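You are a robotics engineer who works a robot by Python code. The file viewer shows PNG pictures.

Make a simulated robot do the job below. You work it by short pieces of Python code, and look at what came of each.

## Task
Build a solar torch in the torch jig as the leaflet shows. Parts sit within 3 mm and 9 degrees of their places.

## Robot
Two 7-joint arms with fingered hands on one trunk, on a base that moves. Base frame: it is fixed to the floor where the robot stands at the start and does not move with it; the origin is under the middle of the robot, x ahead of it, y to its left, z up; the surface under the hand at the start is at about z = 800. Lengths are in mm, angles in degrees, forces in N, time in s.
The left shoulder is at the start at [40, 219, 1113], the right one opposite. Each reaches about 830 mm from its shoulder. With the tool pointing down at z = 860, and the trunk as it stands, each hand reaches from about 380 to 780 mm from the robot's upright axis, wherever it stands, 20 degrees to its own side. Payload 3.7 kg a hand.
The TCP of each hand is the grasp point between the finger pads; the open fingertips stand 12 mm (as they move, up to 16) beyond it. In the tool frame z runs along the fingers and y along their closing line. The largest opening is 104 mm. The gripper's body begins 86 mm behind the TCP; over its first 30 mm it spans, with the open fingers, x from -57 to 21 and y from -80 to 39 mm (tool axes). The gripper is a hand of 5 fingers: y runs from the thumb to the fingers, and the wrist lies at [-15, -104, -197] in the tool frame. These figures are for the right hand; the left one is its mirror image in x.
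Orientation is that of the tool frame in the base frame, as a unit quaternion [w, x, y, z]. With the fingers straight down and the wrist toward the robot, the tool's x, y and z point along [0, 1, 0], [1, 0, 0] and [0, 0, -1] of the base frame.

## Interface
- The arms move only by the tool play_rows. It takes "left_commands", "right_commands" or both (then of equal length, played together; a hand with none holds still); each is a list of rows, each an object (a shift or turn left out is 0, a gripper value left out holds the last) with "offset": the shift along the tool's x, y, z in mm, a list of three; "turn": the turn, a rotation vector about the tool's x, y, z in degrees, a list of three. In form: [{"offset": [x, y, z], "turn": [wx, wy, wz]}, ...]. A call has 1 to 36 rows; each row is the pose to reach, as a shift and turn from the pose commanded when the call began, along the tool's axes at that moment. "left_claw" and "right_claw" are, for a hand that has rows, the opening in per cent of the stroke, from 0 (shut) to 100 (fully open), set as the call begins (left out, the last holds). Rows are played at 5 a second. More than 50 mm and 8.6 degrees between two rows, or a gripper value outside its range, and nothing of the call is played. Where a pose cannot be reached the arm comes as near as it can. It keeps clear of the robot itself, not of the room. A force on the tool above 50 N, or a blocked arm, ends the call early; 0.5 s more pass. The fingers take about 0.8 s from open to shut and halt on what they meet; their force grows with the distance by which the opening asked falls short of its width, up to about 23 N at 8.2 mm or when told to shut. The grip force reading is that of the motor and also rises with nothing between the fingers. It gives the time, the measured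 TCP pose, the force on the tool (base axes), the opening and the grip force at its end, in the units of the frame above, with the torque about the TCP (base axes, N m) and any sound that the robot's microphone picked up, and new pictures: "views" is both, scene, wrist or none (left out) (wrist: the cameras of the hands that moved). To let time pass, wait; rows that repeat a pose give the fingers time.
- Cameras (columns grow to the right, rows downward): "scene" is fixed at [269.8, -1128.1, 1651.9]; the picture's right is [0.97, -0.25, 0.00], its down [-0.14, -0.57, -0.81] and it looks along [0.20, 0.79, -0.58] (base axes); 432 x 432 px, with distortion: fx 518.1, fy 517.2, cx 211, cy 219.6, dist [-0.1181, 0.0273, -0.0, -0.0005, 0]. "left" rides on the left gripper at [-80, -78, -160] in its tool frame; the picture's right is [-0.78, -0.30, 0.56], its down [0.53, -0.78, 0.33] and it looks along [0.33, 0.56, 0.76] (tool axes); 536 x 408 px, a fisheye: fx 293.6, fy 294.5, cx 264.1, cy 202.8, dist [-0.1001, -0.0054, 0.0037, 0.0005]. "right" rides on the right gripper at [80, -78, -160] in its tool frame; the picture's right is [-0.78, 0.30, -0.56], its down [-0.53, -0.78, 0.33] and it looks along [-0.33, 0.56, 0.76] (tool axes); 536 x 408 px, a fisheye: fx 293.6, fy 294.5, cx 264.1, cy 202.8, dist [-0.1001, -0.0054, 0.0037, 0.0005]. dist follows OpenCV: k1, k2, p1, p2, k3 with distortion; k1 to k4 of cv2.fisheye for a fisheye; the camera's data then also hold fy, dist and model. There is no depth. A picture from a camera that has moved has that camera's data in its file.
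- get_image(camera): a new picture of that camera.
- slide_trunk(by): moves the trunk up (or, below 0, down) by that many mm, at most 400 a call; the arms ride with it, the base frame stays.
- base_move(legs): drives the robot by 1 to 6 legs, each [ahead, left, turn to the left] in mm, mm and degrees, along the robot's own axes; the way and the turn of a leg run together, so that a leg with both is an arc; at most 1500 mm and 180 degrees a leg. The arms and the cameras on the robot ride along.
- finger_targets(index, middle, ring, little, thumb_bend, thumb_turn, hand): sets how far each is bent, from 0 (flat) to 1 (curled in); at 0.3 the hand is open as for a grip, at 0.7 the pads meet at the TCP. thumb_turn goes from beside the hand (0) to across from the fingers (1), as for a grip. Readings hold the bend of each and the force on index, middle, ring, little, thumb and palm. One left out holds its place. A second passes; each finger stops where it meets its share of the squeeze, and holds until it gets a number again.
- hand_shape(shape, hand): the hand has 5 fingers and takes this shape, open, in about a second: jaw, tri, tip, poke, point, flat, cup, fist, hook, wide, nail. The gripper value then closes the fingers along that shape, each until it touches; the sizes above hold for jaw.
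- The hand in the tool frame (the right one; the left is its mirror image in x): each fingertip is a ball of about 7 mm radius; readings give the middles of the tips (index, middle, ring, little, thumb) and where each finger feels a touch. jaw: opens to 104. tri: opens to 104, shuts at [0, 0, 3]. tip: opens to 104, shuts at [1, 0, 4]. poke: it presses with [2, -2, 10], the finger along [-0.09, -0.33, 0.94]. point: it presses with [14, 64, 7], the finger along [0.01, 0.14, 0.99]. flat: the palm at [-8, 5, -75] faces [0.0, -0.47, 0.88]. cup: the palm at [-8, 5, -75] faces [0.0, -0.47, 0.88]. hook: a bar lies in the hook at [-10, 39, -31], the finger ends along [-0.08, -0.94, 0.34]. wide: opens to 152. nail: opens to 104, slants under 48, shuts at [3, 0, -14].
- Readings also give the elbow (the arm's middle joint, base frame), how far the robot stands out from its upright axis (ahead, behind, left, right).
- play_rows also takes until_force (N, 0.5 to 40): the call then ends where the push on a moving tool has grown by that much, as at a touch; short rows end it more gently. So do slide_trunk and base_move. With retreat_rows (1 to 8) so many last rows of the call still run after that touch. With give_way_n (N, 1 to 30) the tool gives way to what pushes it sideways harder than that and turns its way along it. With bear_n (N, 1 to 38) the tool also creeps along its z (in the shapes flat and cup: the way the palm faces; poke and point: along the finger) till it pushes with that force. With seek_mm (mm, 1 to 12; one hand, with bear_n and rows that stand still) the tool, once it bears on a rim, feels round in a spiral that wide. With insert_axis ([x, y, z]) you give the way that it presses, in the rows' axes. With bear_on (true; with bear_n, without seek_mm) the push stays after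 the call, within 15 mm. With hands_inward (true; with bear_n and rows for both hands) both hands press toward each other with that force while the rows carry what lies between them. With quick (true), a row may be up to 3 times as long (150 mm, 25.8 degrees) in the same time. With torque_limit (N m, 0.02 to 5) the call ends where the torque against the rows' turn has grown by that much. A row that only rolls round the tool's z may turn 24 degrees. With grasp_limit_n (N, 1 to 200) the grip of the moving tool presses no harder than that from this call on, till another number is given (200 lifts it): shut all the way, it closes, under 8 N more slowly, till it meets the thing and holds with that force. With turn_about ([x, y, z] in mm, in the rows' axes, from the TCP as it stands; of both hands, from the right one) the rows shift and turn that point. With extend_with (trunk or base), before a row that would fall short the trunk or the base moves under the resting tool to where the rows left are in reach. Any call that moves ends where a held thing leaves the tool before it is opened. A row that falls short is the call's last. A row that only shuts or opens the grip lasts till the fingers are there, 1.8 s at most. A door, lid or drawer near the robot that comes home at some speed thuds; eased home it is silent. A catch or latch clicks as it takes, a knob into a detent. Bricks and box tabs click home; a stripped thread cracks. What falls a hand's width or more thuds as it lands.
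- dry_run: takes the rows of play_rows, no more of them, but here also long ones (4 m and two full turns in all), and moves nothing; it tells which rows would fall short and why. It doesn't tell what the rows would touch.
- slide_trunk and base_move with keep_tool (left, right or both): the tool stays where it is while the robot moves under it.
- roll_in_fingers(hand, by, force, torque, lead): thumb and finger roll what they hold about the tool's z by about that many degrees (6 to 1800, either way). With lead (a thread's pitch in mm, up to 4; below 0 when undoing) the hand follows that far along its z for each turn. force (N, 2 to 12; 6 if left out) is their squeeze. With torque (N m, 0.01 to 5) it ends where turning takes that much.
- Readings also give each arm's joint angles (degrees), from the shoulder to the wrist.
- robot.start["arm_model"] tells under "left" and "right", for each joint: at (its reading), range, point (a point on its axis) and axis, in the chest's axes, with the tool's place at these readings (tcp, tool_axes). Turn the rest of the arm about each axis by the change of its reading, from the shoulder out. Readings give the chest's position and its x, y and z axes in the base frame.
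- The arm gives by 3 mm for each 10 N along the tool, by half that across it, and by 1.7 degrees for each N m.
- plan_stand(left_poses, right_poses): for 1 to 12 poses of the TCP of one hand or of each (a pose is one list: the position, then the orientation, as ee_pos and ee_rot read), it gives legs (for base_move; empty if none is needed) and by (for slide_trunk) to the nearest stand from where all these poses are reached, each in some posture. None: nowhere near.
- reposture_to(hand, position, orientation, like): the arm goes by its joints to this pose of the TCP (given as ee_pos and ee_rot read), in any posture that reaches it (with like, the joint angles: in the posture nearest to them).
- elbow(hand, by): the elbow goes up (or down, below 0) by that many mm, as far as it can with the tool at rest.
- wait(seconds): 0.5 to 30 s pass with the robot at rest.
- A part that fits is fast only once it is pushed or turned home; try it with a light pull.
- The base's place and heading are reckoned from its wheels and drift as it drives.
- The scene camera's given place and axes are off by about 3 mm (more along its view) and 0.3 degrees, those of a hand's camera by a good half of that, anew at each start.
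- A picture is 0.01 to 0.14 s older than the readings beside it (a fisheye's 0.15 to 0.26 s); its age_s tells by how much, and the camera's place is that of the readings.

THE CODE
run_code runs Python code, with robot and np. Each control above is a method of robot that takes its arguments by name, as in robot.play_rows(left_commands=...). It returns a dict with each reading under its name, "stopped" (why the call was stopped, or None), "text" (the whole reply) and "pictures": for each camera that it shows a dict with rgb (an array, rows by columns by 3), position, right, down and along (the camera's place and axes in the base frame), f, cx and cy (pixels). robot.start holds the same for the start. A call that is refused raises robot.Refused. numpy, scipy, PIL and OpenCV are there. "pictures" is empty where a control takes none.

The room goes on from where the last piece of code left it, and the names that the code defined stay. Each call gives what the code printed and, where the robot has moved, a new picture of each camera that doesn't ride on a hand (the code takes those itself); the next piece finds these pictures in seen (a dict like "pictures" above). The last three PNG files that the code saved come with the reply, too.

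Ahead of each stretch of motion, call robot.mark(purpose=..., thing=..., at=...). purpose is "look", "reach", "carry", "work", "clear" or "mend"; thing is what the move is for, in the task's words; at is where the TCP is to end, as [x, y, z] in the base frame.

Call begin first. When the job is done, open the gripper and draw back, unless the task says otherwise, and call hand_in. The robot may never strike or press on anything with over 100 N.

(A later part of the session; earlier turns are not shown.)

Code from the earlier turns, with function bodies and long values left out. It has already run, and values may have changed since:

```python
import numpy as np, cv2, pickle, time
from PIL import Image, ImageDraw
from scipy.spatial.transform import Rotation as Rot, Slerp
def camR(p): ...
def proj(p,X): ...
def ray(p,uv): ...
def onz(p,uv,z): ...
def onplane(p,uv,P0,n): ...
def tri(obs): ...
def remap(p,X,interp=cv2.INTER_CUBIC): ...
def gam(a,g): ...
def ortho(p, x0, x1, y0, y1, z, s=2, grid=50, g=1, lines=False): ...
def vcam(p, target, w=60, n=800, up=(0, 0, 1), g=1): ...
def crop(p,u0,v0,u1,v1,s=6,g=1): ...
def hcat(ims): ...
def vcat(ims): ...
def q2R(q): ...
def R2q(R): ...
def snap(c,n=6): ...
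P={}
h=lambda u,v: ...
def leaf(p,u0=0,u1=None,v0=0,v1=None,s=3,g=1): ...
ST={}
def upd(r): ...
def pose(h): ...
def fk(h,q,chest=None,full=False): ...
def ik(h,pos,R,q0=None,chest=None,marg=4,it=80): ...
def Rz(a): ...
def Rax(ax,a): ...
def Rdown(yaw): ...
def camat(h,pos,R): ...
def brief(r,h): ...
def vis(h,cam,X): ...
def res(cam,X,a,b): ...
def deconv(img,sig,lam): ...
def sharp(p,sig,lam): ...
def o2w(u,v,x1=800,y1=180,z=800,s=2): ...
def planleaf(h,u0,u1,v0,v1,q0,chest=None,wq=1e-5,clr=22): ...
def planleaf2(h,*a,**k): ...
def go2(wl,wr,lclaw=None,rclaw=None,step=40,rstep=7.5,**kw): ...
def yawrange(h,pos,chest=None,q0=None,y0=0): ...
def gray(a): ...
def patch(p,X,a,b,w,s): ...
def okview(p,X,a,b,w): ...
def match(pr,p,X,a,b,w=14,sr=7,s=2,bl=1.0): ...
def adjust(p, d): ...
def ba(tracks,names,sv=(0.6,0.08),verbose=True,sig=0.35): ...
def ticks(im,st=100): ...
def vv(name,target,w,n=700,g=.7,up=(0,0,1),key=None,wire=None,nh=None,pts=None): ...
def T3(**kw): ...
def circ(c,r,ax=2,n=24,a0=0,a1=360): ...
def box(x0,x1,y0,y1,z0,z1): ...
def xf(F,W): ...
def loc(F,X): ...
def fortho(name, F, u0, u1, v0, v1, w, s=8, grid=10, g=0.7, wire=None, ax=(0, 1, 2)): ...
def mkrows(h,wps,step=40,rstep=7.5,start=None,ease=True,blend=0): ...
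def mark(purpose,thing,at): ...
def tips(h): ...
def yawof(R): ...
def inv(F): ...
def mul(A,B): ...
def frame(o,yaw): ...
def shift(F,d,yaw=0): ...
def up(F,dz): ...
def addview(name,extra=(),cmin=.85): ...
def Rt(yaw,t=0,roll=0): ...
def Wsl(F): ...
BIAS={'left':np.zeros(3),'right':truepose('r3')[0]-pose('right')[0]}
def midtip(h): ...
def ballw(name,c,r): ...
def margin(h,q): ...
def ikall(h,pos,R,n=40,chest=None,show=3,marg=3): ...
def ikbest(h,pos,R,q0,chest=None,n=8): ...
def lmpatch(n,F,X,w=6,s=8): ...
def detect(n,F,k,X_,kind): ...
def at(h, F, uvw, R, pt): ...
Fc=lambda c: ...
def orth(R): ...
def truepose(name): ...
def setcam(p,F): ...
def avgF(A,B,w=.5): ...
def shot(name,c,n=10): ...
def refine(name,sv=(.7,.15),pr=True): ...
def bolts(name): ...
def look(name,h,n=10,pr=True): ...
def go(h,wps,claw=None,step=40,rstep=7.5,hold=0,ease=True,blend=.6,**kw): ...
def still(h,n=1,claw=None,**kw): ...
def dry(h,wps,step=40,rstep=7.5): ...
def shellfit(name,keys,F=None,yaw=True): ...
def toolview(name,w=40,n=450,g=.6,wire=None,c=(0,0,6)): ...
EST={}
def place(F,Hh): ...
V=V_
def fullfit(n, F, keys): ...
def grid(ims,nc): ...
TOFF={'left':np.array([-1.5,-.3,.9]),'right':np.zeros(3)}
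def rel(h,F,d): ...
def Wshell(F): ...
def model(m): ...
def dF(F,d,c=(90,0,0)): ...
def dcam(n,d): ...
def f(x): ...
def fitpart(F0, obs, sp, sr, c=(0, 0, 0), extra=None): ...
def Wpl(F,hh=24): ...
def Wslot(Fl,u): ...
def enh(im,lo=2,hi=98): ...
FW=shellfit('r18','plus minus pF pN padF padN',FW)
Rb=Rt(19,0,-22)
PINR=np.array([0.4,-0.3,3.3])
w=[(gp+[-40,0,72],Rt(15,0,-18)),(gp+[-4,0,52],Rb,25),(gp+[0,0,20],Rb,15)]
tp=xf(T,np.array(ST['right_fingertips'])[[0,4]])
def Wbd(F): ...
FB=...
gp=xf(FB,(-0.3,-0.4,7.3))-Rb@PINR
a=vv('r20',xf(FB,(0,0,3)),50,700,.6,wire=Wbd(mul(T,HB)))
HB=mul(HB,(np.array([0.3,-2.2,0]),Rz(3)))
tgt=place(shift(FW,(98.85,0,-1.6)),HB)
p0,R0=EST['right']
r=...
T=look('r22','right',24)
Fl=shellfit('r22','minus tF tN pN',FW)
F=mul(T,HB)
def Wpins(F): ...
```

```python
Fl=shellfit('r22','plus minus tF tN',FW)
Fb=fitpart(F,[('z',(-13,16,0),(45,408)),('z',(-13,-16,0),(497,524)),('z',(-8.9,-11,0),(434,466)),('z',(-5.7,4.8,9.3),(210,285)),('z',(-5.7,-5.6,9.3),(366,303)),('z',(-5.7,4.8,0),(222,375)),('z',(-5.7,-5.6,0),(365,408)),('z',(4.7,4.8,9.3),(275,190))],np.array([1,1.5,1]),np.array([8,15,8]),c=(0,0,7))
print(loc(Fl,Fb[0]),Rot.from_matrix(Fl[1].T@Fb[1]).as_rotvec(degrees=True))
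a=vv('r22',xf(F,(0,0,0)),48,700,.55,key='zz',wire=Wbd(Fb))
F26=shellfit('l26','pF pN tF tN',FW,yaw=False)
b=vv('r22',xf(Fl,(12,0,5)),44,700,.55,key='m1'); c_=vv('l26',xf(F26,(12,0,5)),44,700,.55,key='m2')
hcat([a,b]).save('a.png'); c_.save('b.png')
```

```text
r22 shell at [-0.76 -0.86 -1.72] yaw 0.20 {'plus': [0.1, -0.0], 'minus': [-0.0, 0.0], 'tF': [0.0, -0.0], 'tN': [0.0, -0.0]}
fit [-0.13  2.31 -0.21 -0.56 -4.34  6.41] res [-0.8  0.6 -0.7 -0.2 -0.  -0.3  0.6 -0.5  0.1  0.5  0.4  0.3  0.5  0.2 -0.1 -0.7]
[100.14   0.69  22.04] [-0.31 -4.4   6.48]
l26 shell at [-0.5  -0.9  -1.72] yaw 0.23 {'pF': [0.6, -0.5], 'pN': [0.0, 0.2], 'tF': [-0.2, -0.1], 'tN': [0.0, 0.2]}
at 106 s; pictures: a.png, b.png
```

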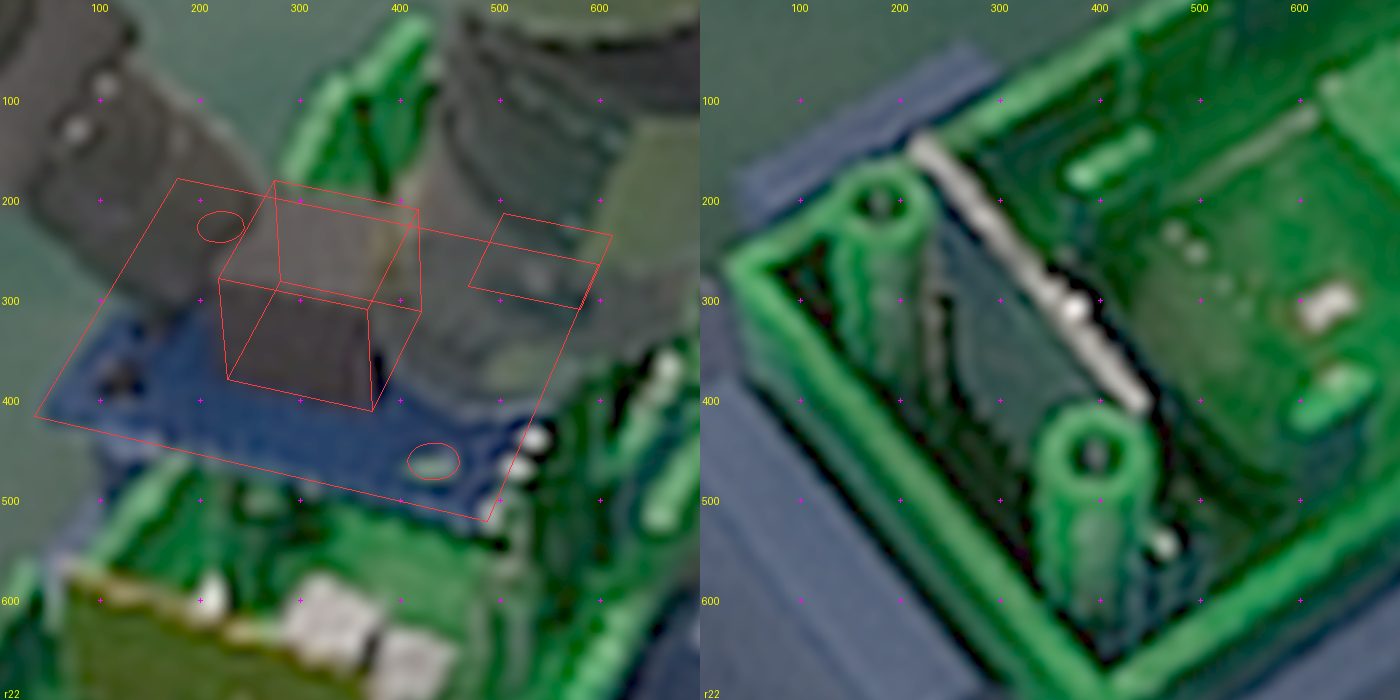

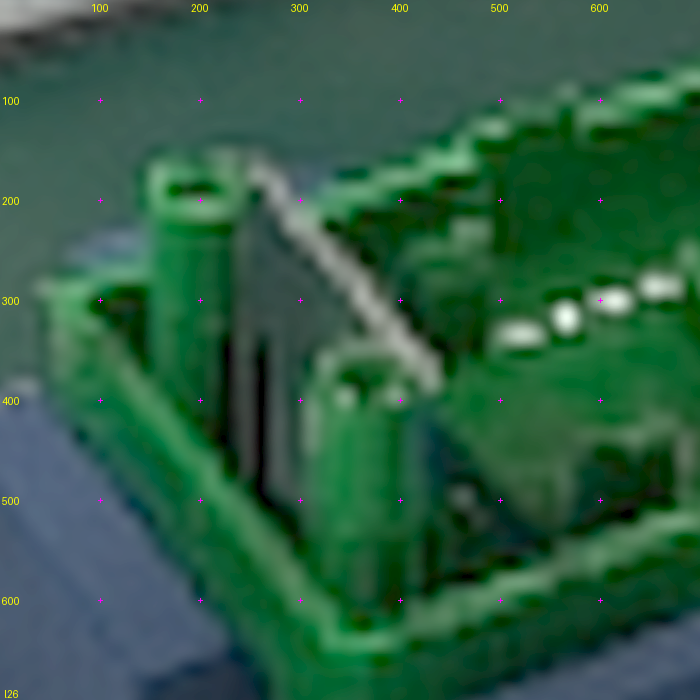

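```python
def inframe(v,F):
    q=dict(v); q['position']=loc(F,v['position']); q['right'],q['down'],q['along']=camR(v)@F[1]; return q
def T3F(obs): return tri([(inframe(V[k],F),np.array(uv,float)) for k,F,uv in obs])
print(T3F([('m1',Fl,(215,137)),('m2',F26,(245,155))]),T3F([('m1',Fl,(447,410)),('m2',F26,(438,385))]))
print('rib',T3F([('m1',Fl,(466,545)),('m2',F26,(463,494))]))
vcat([hcat([toolview(n,50,466,.55,Wbd(mul(inv(truepose('r22')),Fb)),c=(0,0,10)) for n in('r20','r21','r22')])]).save('a.png')
```

```text
(array([12.77, 15.26, 10.17]), [0.33, 0.33]) (array([13.44, -8.2 ,  7.4 ]), [2.1, 2.1])
rib (array([  9.97, -15.72,   5.64]), [13.99, 14.11])
at 106 s; pictures: a.png
```

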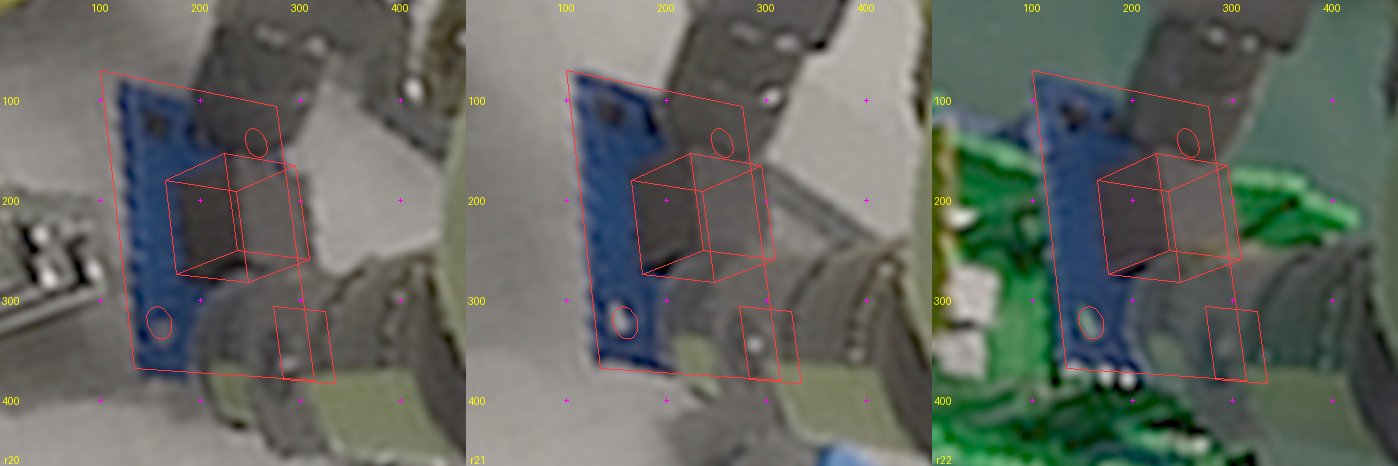

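```python
HB=mul(inv(truepose('r22')),Fb)
tgt=place(shift(Fl,(98.85,0,-1.6)),HB); print(tgt[0],yawof(tgt[1]),tgt[1][:,2])
r=go('right',[(tgt[0]+[0,0,19],tgt[1],4),(tgt[0]+[0,0,9],tgt[1],4)],rstep=3,hold=1,blend=.3)
T=look('r23','right',24); Fl=shellfit('r23','plus minus tF tN',Fl); F=mul(T,HB); print(loc(Fl,F[0]),Rot.from_matrix(Fl[1].T@F[1]).as_rotvec(degrees=True))
hcat([vv('r23',xf(F,(-4,0,-3)),50,700,.5,key='zz',wire=Wbd(F)+Wpins(Fl)+Wshell(Fl)+Wpl(shift(Fl,(82.75,0,10.7)))),vv('r23',xf(F,(-4,0,-3)),50,700,.5,key='z')]).save('a.png')
```

```text
[ 457.62 -189.03  851.78] 0.7764205047947705 [ 0.01 -0.3  -0.95]
[108.7] stop=None pos=[457.0, -185.8, 859.6] F=[0.3, 0.0, -0.1] T=[-0.02, 0.04, -0.02] gap=11.8 gf=3.5 ff=[2.2, 0.0, 0.1, 0.1, 2.4, 0.0]
    right joints allow a turn about the tool's z of: [290.0, -50.0]
r23 94 before 0.38 after 0.16 [-1.39  0.29  0.89  0.01 -0.08 -0.18]
  true [ 457.67 -188.73  859.81] bias [ 0.67 -2.93  0.21] yaw 1.2 bolts 2
r23 shell at [-0.74 -1.07 -1.72] yaw 0.11 {'plus': [0.0, -0.1], 'minus': [-0.0, 0.1], 'tF': [0.0, -0.0], 'tN': [0.0, -0.0]}
[98.58  0.29  6.43] [-0.42 -0.16  0.5 ]
at 109 s; pictures: scene, a.png
```

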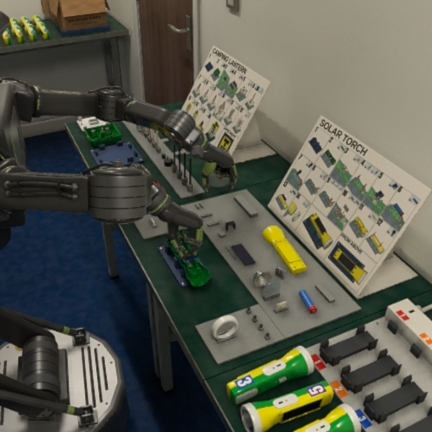

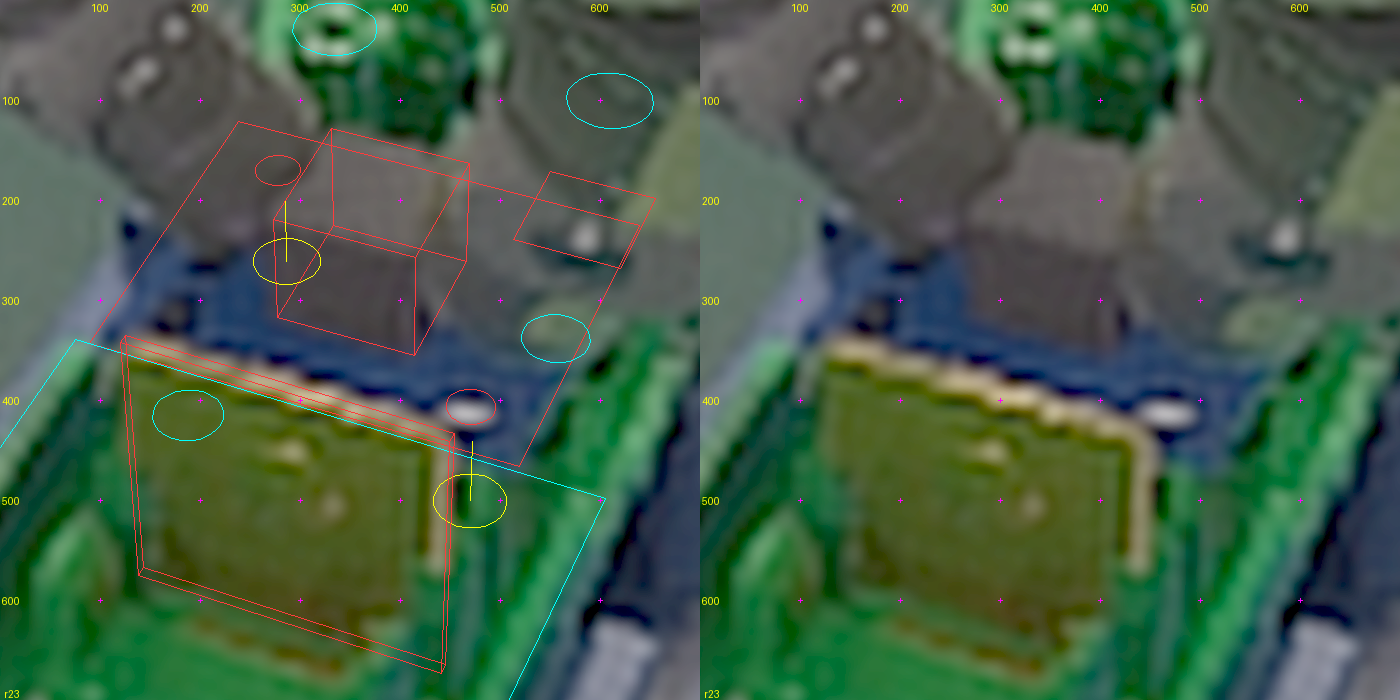

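```python
a=rel('right',Fl,(0.3,-0.35,-1)); b=rel('right',Fl,(0.3,-0.35,-10))
r=go('right',[(a[0],a[1],1),(b[0],b[1],1.5)],ease=False,blend=0,until_force=2.5)
print(r['right_fingertips'][0],r['right_fingertips'][4],r.get('right_touch'))
T=look('r24','right',16); Fl=shellfit('r24','plus minus tF tN',Fl); F=mul(T,HB); print(loc(Fl,F[0]))
hcat([vv('r24',xf(F,(-4,0,0)),50,700,.5,key='zz',wire=Wbd(F)+Wpins(Fl)),vv('r24',xf(F,(-4,0,0)),50,700,.5,key='z')]).save('a.png')
```

```text
[110.7] stop=stopped in row 7 (right hand): the force on the tool changed by as much as was asked; the commanded pose now lies on the row's line, as far along as the tool got pos=[457.8, -186.7, 852.0] F=[0.0, 0.8, -0.6] T=[0.0, -0.04, -0.01] gap=13.5 gf=4.0 ff=[3.4, 0.1, 0.0, 0.0, 3.2, 0.0]
    right joints allow a turn about the tool's z of: [290.0, -50.0] | stopped in row 7 (right hand): the force on the tool changed by as much as was asked; the commanded pose now lies on the row's line, as far along as the tool got
[0.6, 11.3, 2.7] [-0.9, -12.7, 2.3] [[1.9, 7.0, 5.2], None, None, None, [0.0, -6.5, 3.0]]
r24 94 before 0.68 after 0.19 [-0.19  0.45 -0.28 -0.1   0.    0.01]
  true [ 458.31 -188.25  852.64] bias [ 0.51 -1.55  0.64] yaw 1.2 bolts 2
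r24 shell at [-0.67 -1.08 -1.72] yaw -0.11 {'plus': [0.0, -0.1], 'minus': [0.1, 0.1], 'tF': [0.0, 0.1], 'tN': [0.0, -0.0]}
[98.16  1.12 -0.74]
at 111 s; pictures: scene, a.png
```

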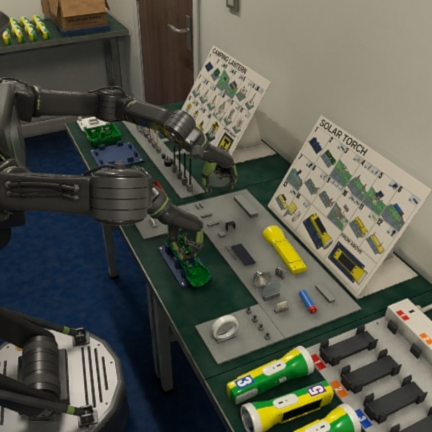

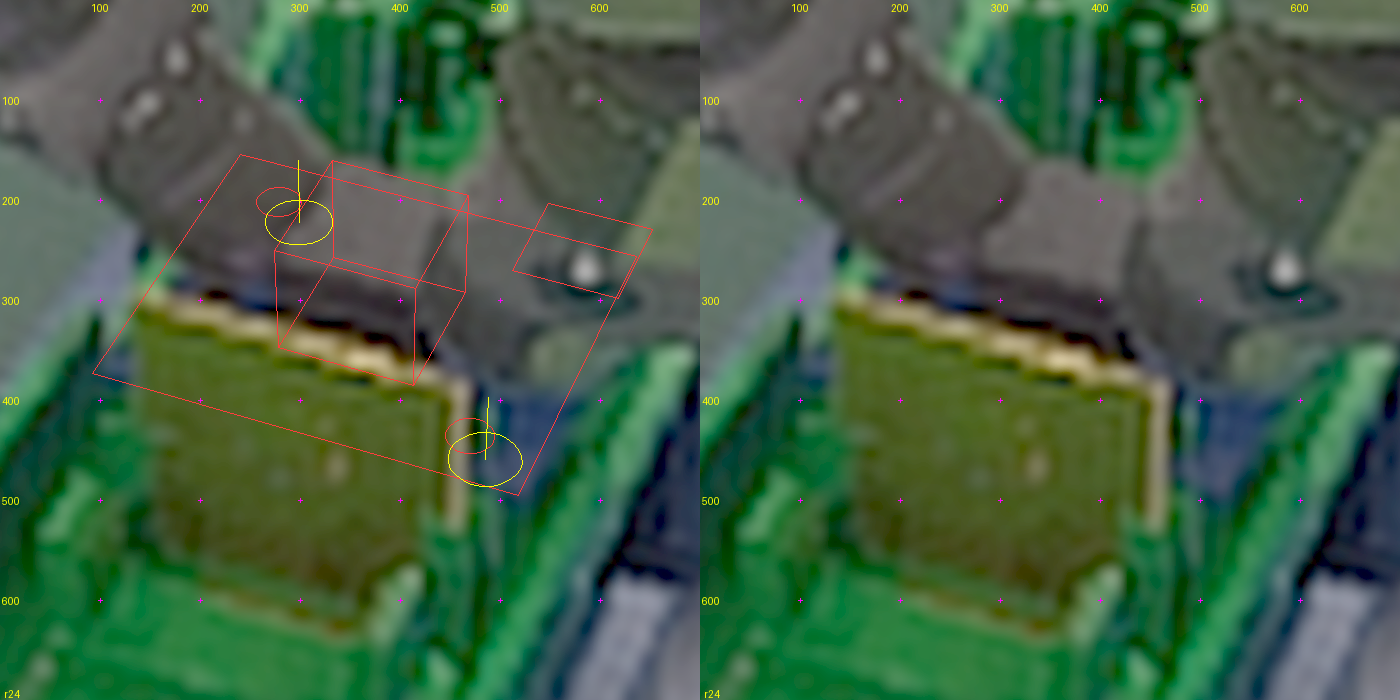

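```python
mark('work','blue circuit board',EST['right'][0]+[0,0,-2])
b=rel('right',Fl,(0.2,-0.5,-4.5))
r=go('right',[(b[0],b[1],1.2)],ease=False,blend=0,until_force=6)
print(r['right_fingertips'][0],r['right_fingertips'][4],r.get('right_touch'))
T=look('r25','right',10); Fl=shellfit('r25','plus minus tF tN',Fl); F=mul(T,HB); print(loc(Fl,F[0]))
Fn=shift(Fl,(98.85,0,-1.6))
hcat([vv('r25',xf(Fn,(-4,0,0)),50,700,.5,key='zz',wire=Wbd(Fn)),vv('r25',xf(Fn,(-4,0,0)),50,700,.5,key='z')]).save('a.png')
```

```text
[112.2] stop=stopped in row 4 (right hand): the force on the tool changed by as much as was asked; the commanded pose now lies on the row's line, as far along as the tool got pos=[457.8, -186.8, 852.0] F=[-0.4, 0.1, 1.6] T=[0.02, -0.01, 0.02] gap=10.3 gf=6.8 ff=[5.6, 0.0, 0.0, 0.2, 6.9, 0.1]
    right joints allow a turn about the tool's z of: [290.0, -50.0] | stopped in row 4 (right hand): the force on the tool changed by as much as was asked; the commanded pose now lies on the row's line, as far along as the tool got
[0.6, 11.3, 2.7] [-0.5, -12.8, 3.0] [[0.1, 6.3, 3.5], None, None, None, [-0.7, -8.2, 3.7]]
r25 94 before 1.07 after 0.23 [-0.6   0.28 -0.1  -0.21  0.04  0.04]
  true [ 458.49 -188.22  852.86] bias [ 0.69 -1.42  0.86] yaw 1.2 bolts 2
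r25 shell at [-0.54 -0.88 -1.72] yaw -0.06 {'plus': [0.1, -0.0], 'minus': [0.0, 0.1], 'tF': [-0.1, 0.1], 'tN': [0.0, -0.0]}
[98.03  1.12 -0.52]
at 112 s; pictures: scene, a.png
```

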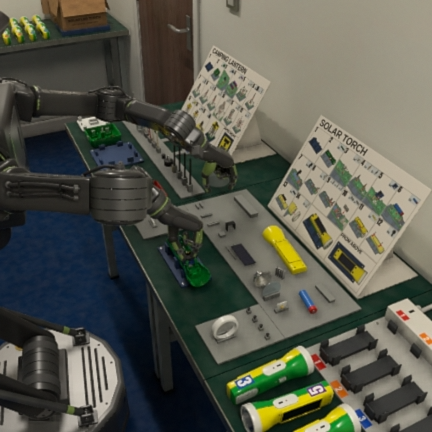

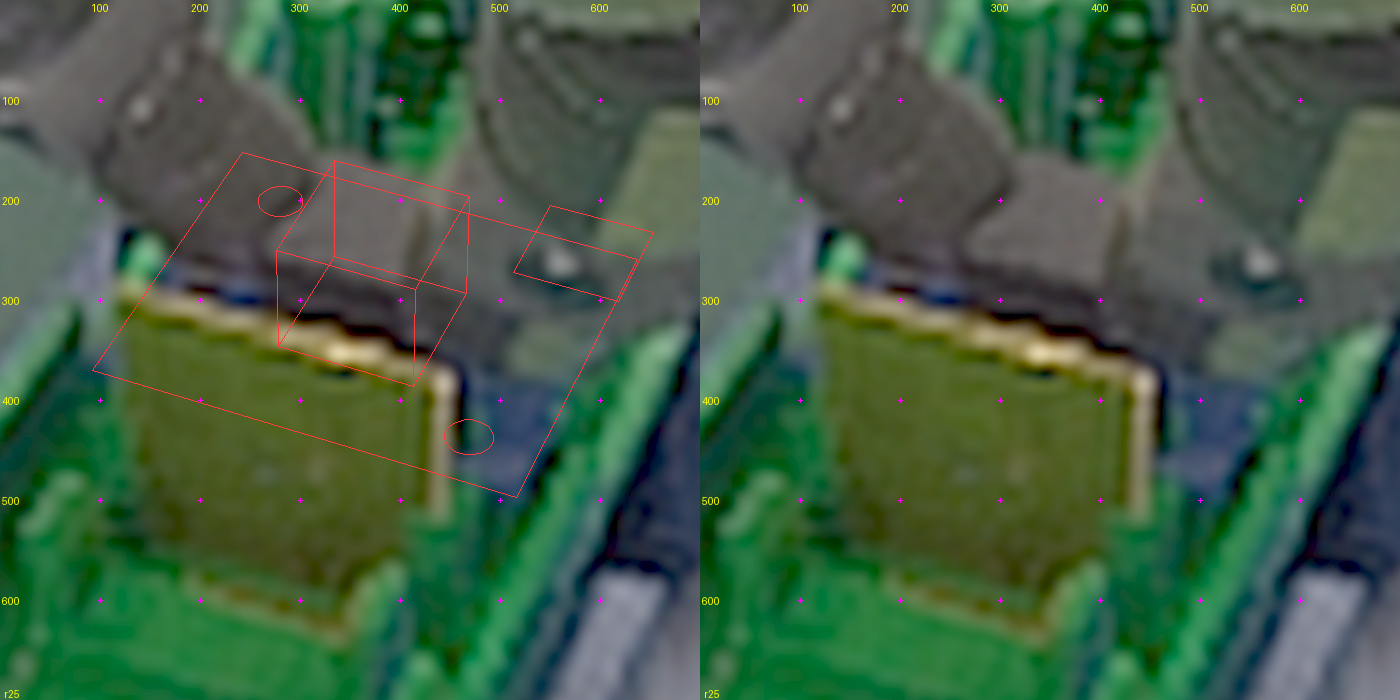

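```python
w_=xf(FW,(150,62,48))
mark('clear','blue circuit board',w_)
r=still('right',1,claw=20)
p0,R0=EST['right']
r=go('right',[(p0+[0,0,12],R0,7),(p0+[0,0,32],R0,15),(w_,Rt(6,0,-4))],blend=.4,hold=1)
T=look('r26','right',24); shot('s4','scene',10); FW=shellfit('r26','plus minus tF tN pF pN',FW)
Fn=shift(FW,(98.85,0,-1.6))
fortho('r26',FW,-10,130,-28,28,0,10,10,g=.6,wire=Wpl(shift(FW,(12.5,0,10.3)))+Wbd(Fn)).save('a.png')
hcat([vv('r26',xf(FW,(12,0,0)),44,700,.55,key='m3'),vv('s4',xf(FW,(12,0,0)),60,700,.55,wire=Wpl(shift(FW,(12.5,0,10.3))))]).save('b.png')
Image.fromarray(gam(P['r26']['rgb'],.7)).resize((1072,816),Image.BICUBIC).save('c.png')
```

```text
[113.5] stop=None pos=[458.4, -186.9, 851.8] F=[-0.3, 0.9, 0.1] T=[-0.01, 0.01, -0.01] gap=21.8 gf=0.1 ff=[0.1, 0.0, 0.0, 0.1, 0.0, 0.0]
    right joints allow a turn about the tool's z of: [290.0, -50.0]
   tips [0.3, 17.1, 3.2] [-1.2, -17.7, 2.8] touch None meanF [-0.15, 0.09, 0.82]
[115.4] stop=None pos=[527.7, -227.7, 890.2] F=[-0.2, -1.1, -0.9] T=[0.0, 0.02, -0.01] gap=23.4 gf=0.0 ff=[0.0, 0.0, 0.0, 0.0, 0.1, 0.0]
    right joints allow a turn about the tool's z of: [320.0, -30.0]
r26 97 before 1.58 after 0.19 [-0.95 -0.49 -0.42 -0.11 -0.05  0.16]
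  true [ 527.37 -229.33  890.96] bias [-0.33 -1.63  0.76] yaw 5.6 bolts 2
r26 shell at [-0.38 -0.99 -1.72] yaw 0.04 {'plus': [0.0, -0.1], 'minus': [-0.1, 0.0], 'tF': [0.0, 0.1], 'tN': [0.0, -0.0], 'pF': [0.0, -0.0], 'pN': [0.0, -0.1]}
at 115 s; pictures: scene, a.png, b.png, c.png
```

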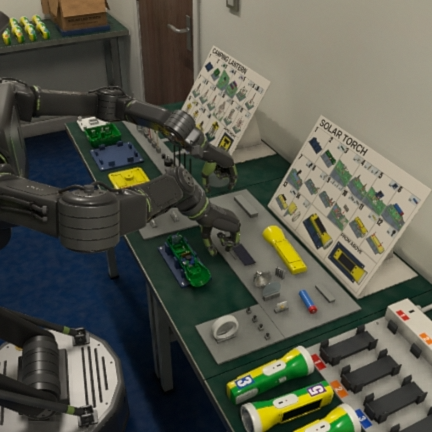

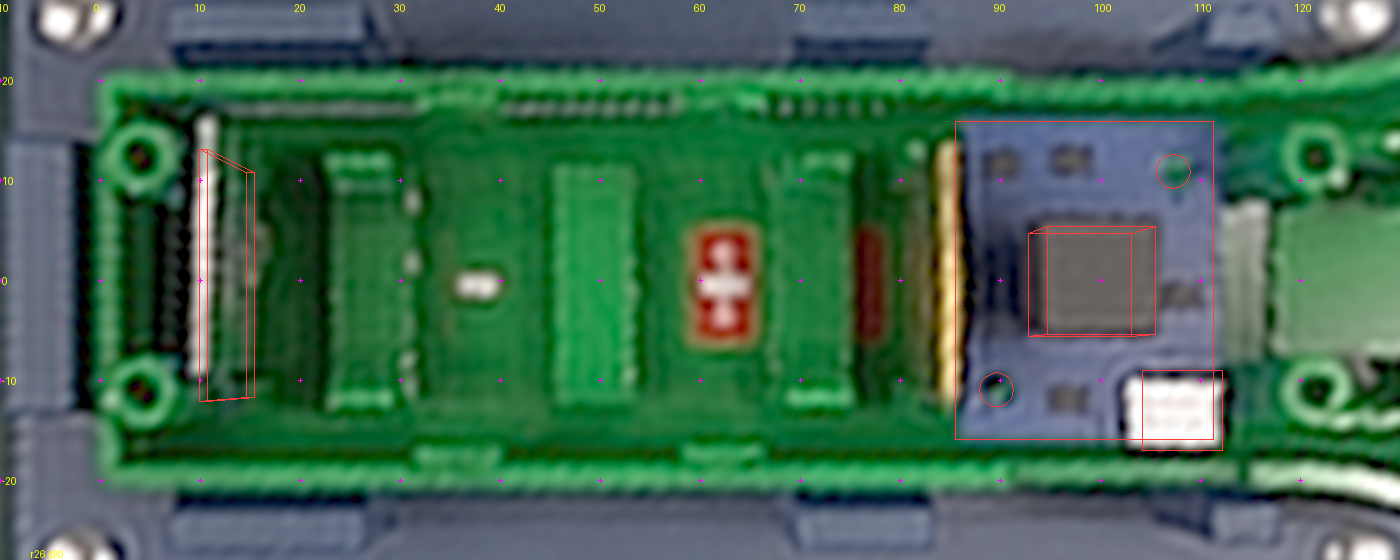

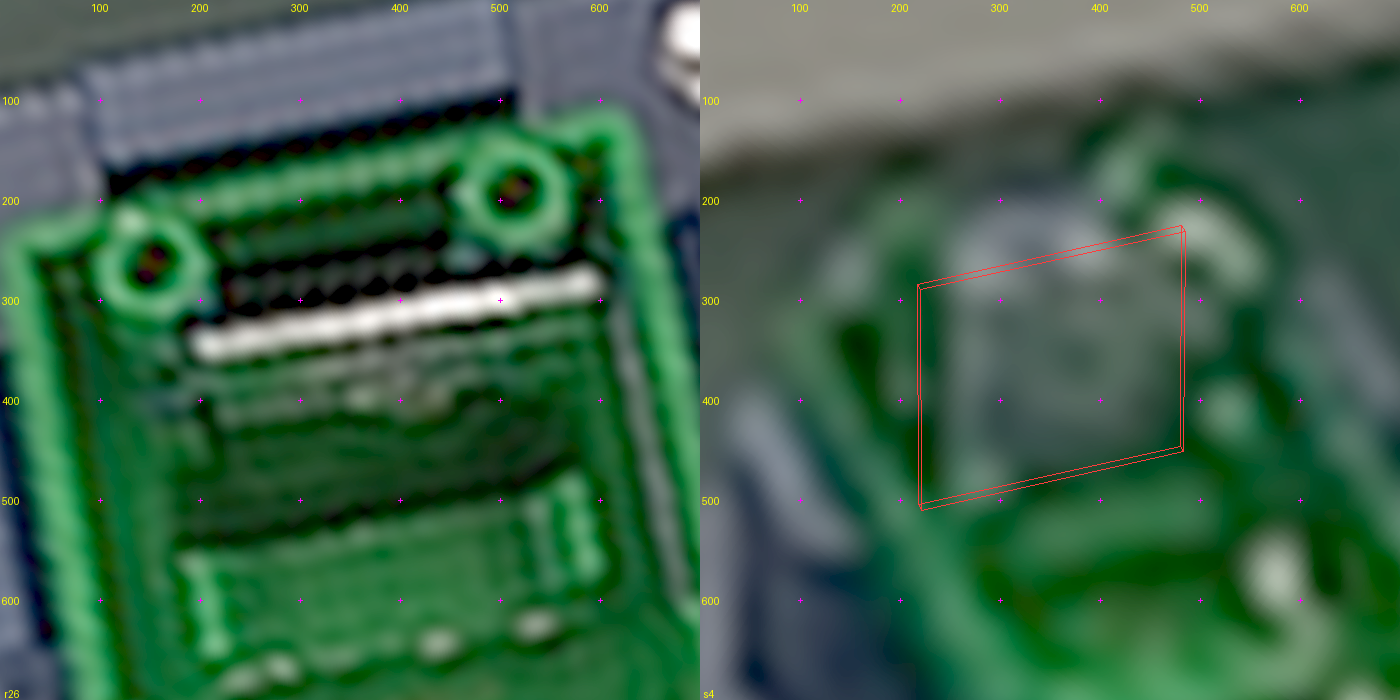

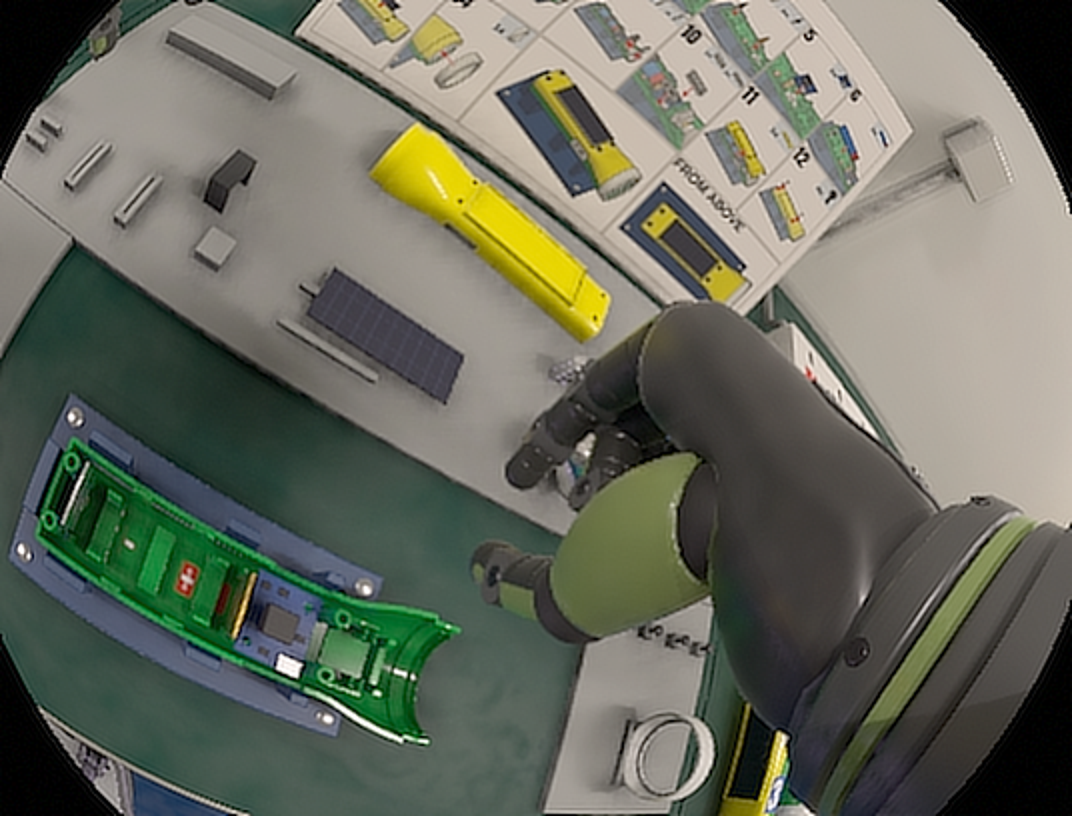

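```python
import inspect
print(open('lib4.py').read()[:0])
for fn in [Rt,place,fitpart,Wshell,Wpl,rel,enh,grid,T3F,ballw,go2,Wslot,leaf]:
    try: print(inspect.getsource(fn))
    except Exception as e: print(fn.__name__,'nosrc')
leaf(P['r1'],s=2.2,g=1).save('a.png')
fortho('r26',FW,-15,185,-45,45,0,s=6,grid=10,g=.7).save('b.png')
print(TOFF,PINR,EST,BIAS)
```

```text
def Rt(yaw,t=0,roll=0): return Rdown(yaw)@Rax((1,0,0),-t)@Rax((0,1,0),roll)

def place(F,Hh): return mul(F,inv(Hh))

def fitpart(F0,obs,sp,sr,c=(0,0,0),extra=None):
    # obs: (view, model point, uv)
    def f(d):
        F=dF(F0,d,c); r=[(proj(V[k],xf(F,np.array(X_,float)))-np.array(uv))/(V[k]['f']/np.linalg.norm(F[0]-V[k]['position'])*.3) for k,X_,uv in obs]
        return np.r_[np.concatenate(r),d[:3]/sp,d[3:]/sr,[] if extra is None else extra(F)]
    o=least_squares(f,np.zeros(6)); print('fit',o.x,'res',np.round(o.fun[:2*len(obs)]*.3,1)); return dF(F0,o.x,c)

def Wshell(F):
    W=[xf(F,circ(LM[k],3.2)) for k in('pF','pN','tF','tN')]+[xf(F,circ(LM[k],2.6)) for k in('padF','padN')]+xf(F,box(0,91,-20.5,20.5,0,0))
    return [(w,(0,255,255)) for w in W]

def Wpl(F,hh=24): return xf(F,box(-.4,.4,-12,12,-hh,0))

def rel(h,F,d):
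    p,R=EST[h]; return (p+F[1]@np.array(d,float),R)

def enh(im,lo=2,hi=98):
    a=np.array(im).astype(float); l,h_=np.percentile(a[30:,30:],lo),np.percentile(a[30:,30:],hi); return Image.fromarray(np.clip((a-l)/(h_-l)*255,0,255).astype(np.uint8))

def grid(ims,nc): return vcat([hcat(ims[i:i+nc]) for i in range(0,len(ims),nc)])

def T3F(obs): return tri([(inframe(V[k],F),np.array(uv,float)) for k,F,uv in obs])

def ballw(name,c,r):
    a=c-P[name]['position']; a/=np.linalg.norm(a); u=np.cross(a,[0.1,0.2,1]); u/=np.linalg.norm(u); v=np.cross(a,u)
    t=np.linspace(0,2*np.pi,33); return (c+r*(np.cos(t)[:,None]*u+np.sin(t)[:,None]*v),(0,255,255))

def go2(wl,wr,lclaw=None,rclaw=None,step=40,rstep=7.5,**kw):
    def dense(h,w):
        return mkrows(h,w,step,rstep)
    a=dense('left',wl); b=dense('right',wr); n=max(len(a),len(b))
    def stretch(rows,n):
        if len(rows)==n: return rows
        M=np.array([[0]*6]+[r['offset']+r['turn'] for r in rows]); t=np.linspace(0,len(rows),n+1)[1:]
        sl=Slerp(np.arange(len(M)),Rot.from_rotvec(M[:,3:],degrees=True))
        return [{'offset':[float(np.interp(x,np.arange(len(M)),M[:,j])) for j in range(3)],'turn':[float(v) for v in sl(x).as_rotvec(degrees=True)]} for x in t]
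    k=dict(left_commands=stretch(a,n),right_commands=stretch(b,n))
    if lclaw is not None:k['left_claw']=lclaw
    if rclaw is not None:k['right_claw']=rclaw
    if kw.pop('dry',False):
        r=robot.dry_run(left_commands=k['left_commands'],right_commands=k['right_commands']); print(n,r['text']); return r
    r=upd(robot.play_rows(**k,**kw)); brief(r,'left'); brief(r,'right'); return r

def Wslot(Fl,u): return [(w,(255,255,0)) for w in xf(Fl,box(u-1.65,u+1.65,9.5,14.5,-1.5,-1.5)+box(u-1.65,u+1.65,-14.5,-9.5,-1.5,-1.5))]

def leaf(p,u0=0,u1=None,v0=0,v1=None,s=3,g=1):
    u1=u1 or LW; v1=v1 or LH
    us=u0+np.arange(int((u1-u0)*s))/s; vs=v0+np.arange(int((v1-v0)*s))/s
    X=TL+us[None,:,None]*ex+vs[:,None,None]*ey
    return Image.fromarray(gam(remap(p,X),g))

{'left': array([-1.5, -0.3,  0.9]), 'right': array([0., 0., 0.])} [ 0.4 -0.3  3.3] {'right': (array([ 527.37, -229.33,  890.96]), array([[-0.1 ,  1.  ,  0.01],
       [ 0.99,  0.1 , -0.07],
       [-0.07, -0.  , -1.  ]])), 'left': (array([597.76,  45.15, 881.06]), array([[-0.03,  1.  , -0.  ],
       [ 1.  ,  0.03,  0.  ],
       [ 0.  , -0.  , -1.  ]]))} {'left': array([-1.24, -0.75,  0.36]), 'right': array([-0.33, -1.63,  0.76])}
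at 115 s; pictures: a.png, b.png
```

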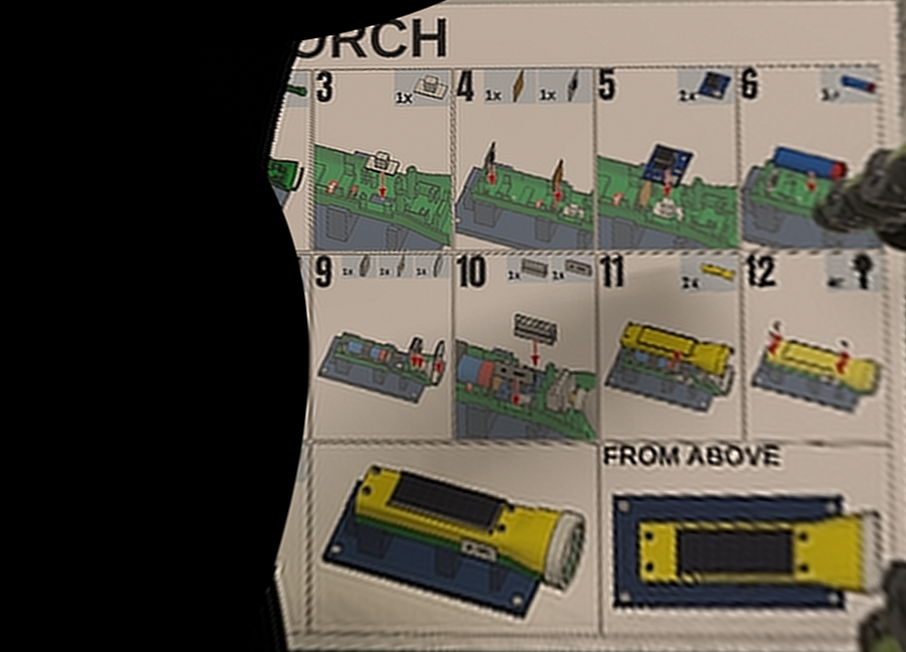

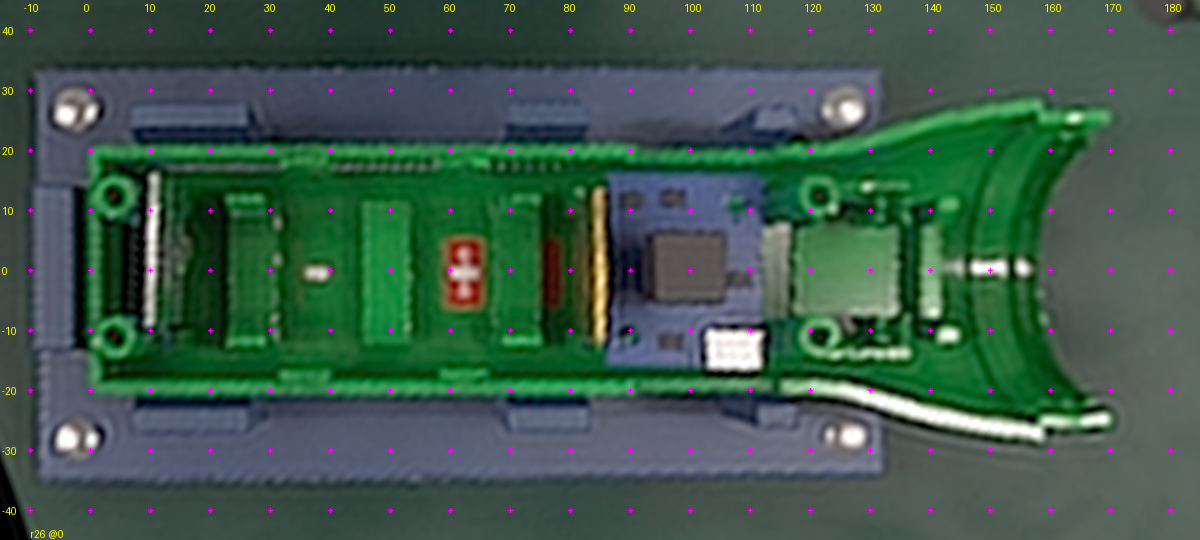

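```python
ims=[]
for n in ['r26','r25','r24','r18','l27','s4']:
    try:
        ims.append(vv(n,xf(FW,(12,0,3)),60,450,.7,up=(0,0,1) if n!='r26' else FW[1][:,1]))
    except Exception as e: print(n,e)
grid(ims,3).save('a.png')
fortho('r26',FW,-5,35,-22,22,10.7,s=18,grid=5,g=.7).save('b.png')
print(loc(FW,P['r26']['position']))
```

```text
[ 52.88  -8.27 202.98]
at 115 s; pictures: a.png, b.png
```

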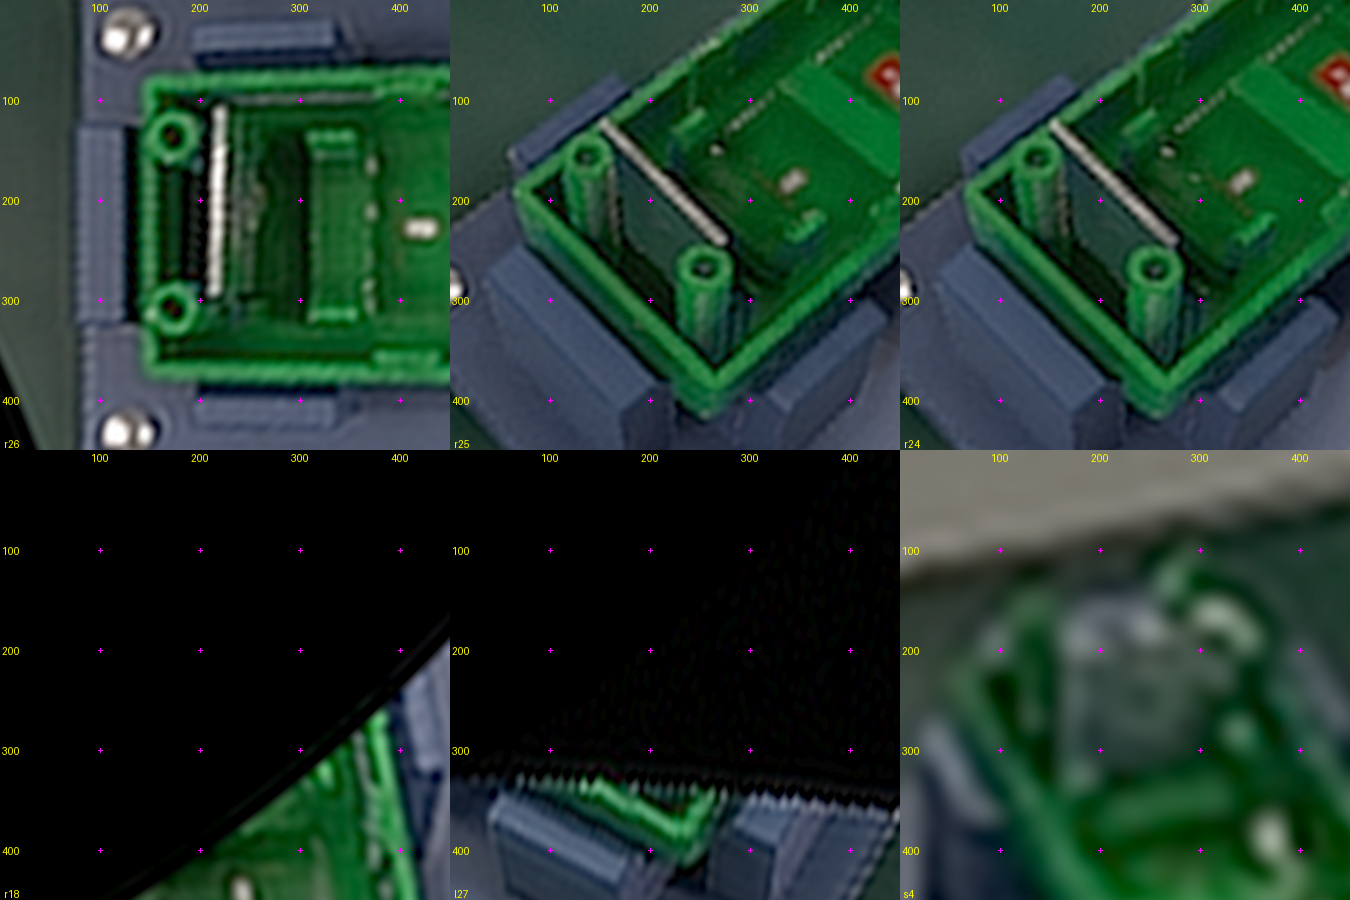

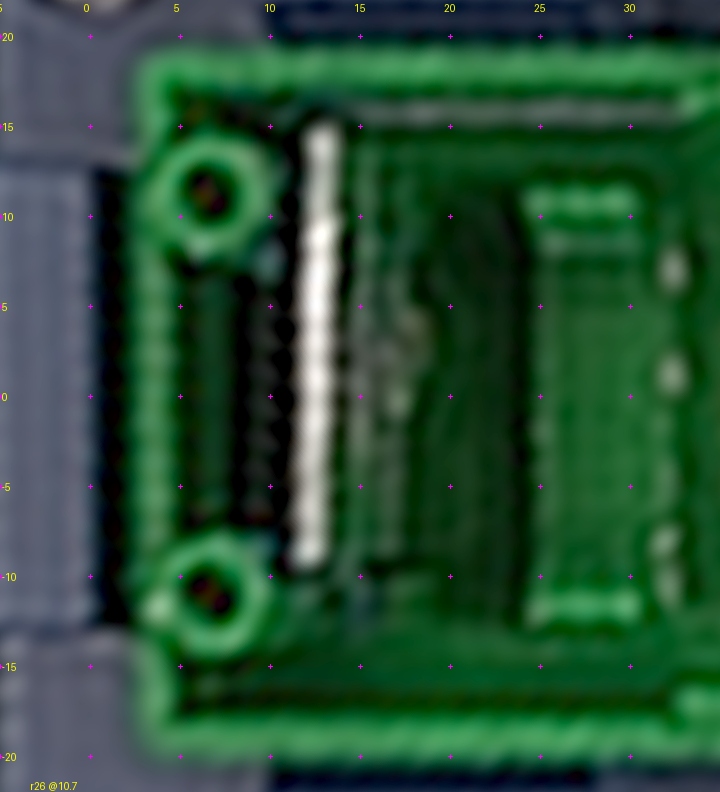

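```python
print(T3(r26=(220,107),r25=(152,120)), T3(r26=(214,296),r25=(277,244)))
for a,b in [((220,107),(152,120)),((214,296),(277,244))]:
    print(loc(FW,T3(r26=a,r25=b)[0]))
print(loc(FW,T3(r26=(171,136),r25=(137,157))[0]),loc(FW,T3(r26=(171,306),r25=(255,267))[0]))
Fs=shift(FW,(12.4,2.8,10.7))
hcat([vv(n,xf(FW,(12,0,0)),50,700,.6,wire=Wpl(Fs)) for n in ['r25','r23']]).save('a.png')
# clip
ims=[vv(n,(615,38,817),60,450,.5) for n in ['l27','l26','l14','l13','l12','l11']]
grid(ims,3).save('b.png')
```

```text
(array([ 456.95, -103.14,  853.22]), [0.88, 0.86]) (array([ 432.79, -106.75,  852.88]), [0.1, 0.1])
[12.9  14.92 10.64]
[12.12 -9.49 10.3 ]
[ 6.93 11.02 12.46] [  7.02 -10.77  12.62]
at 115 s; pictures: a.png, b.png
```

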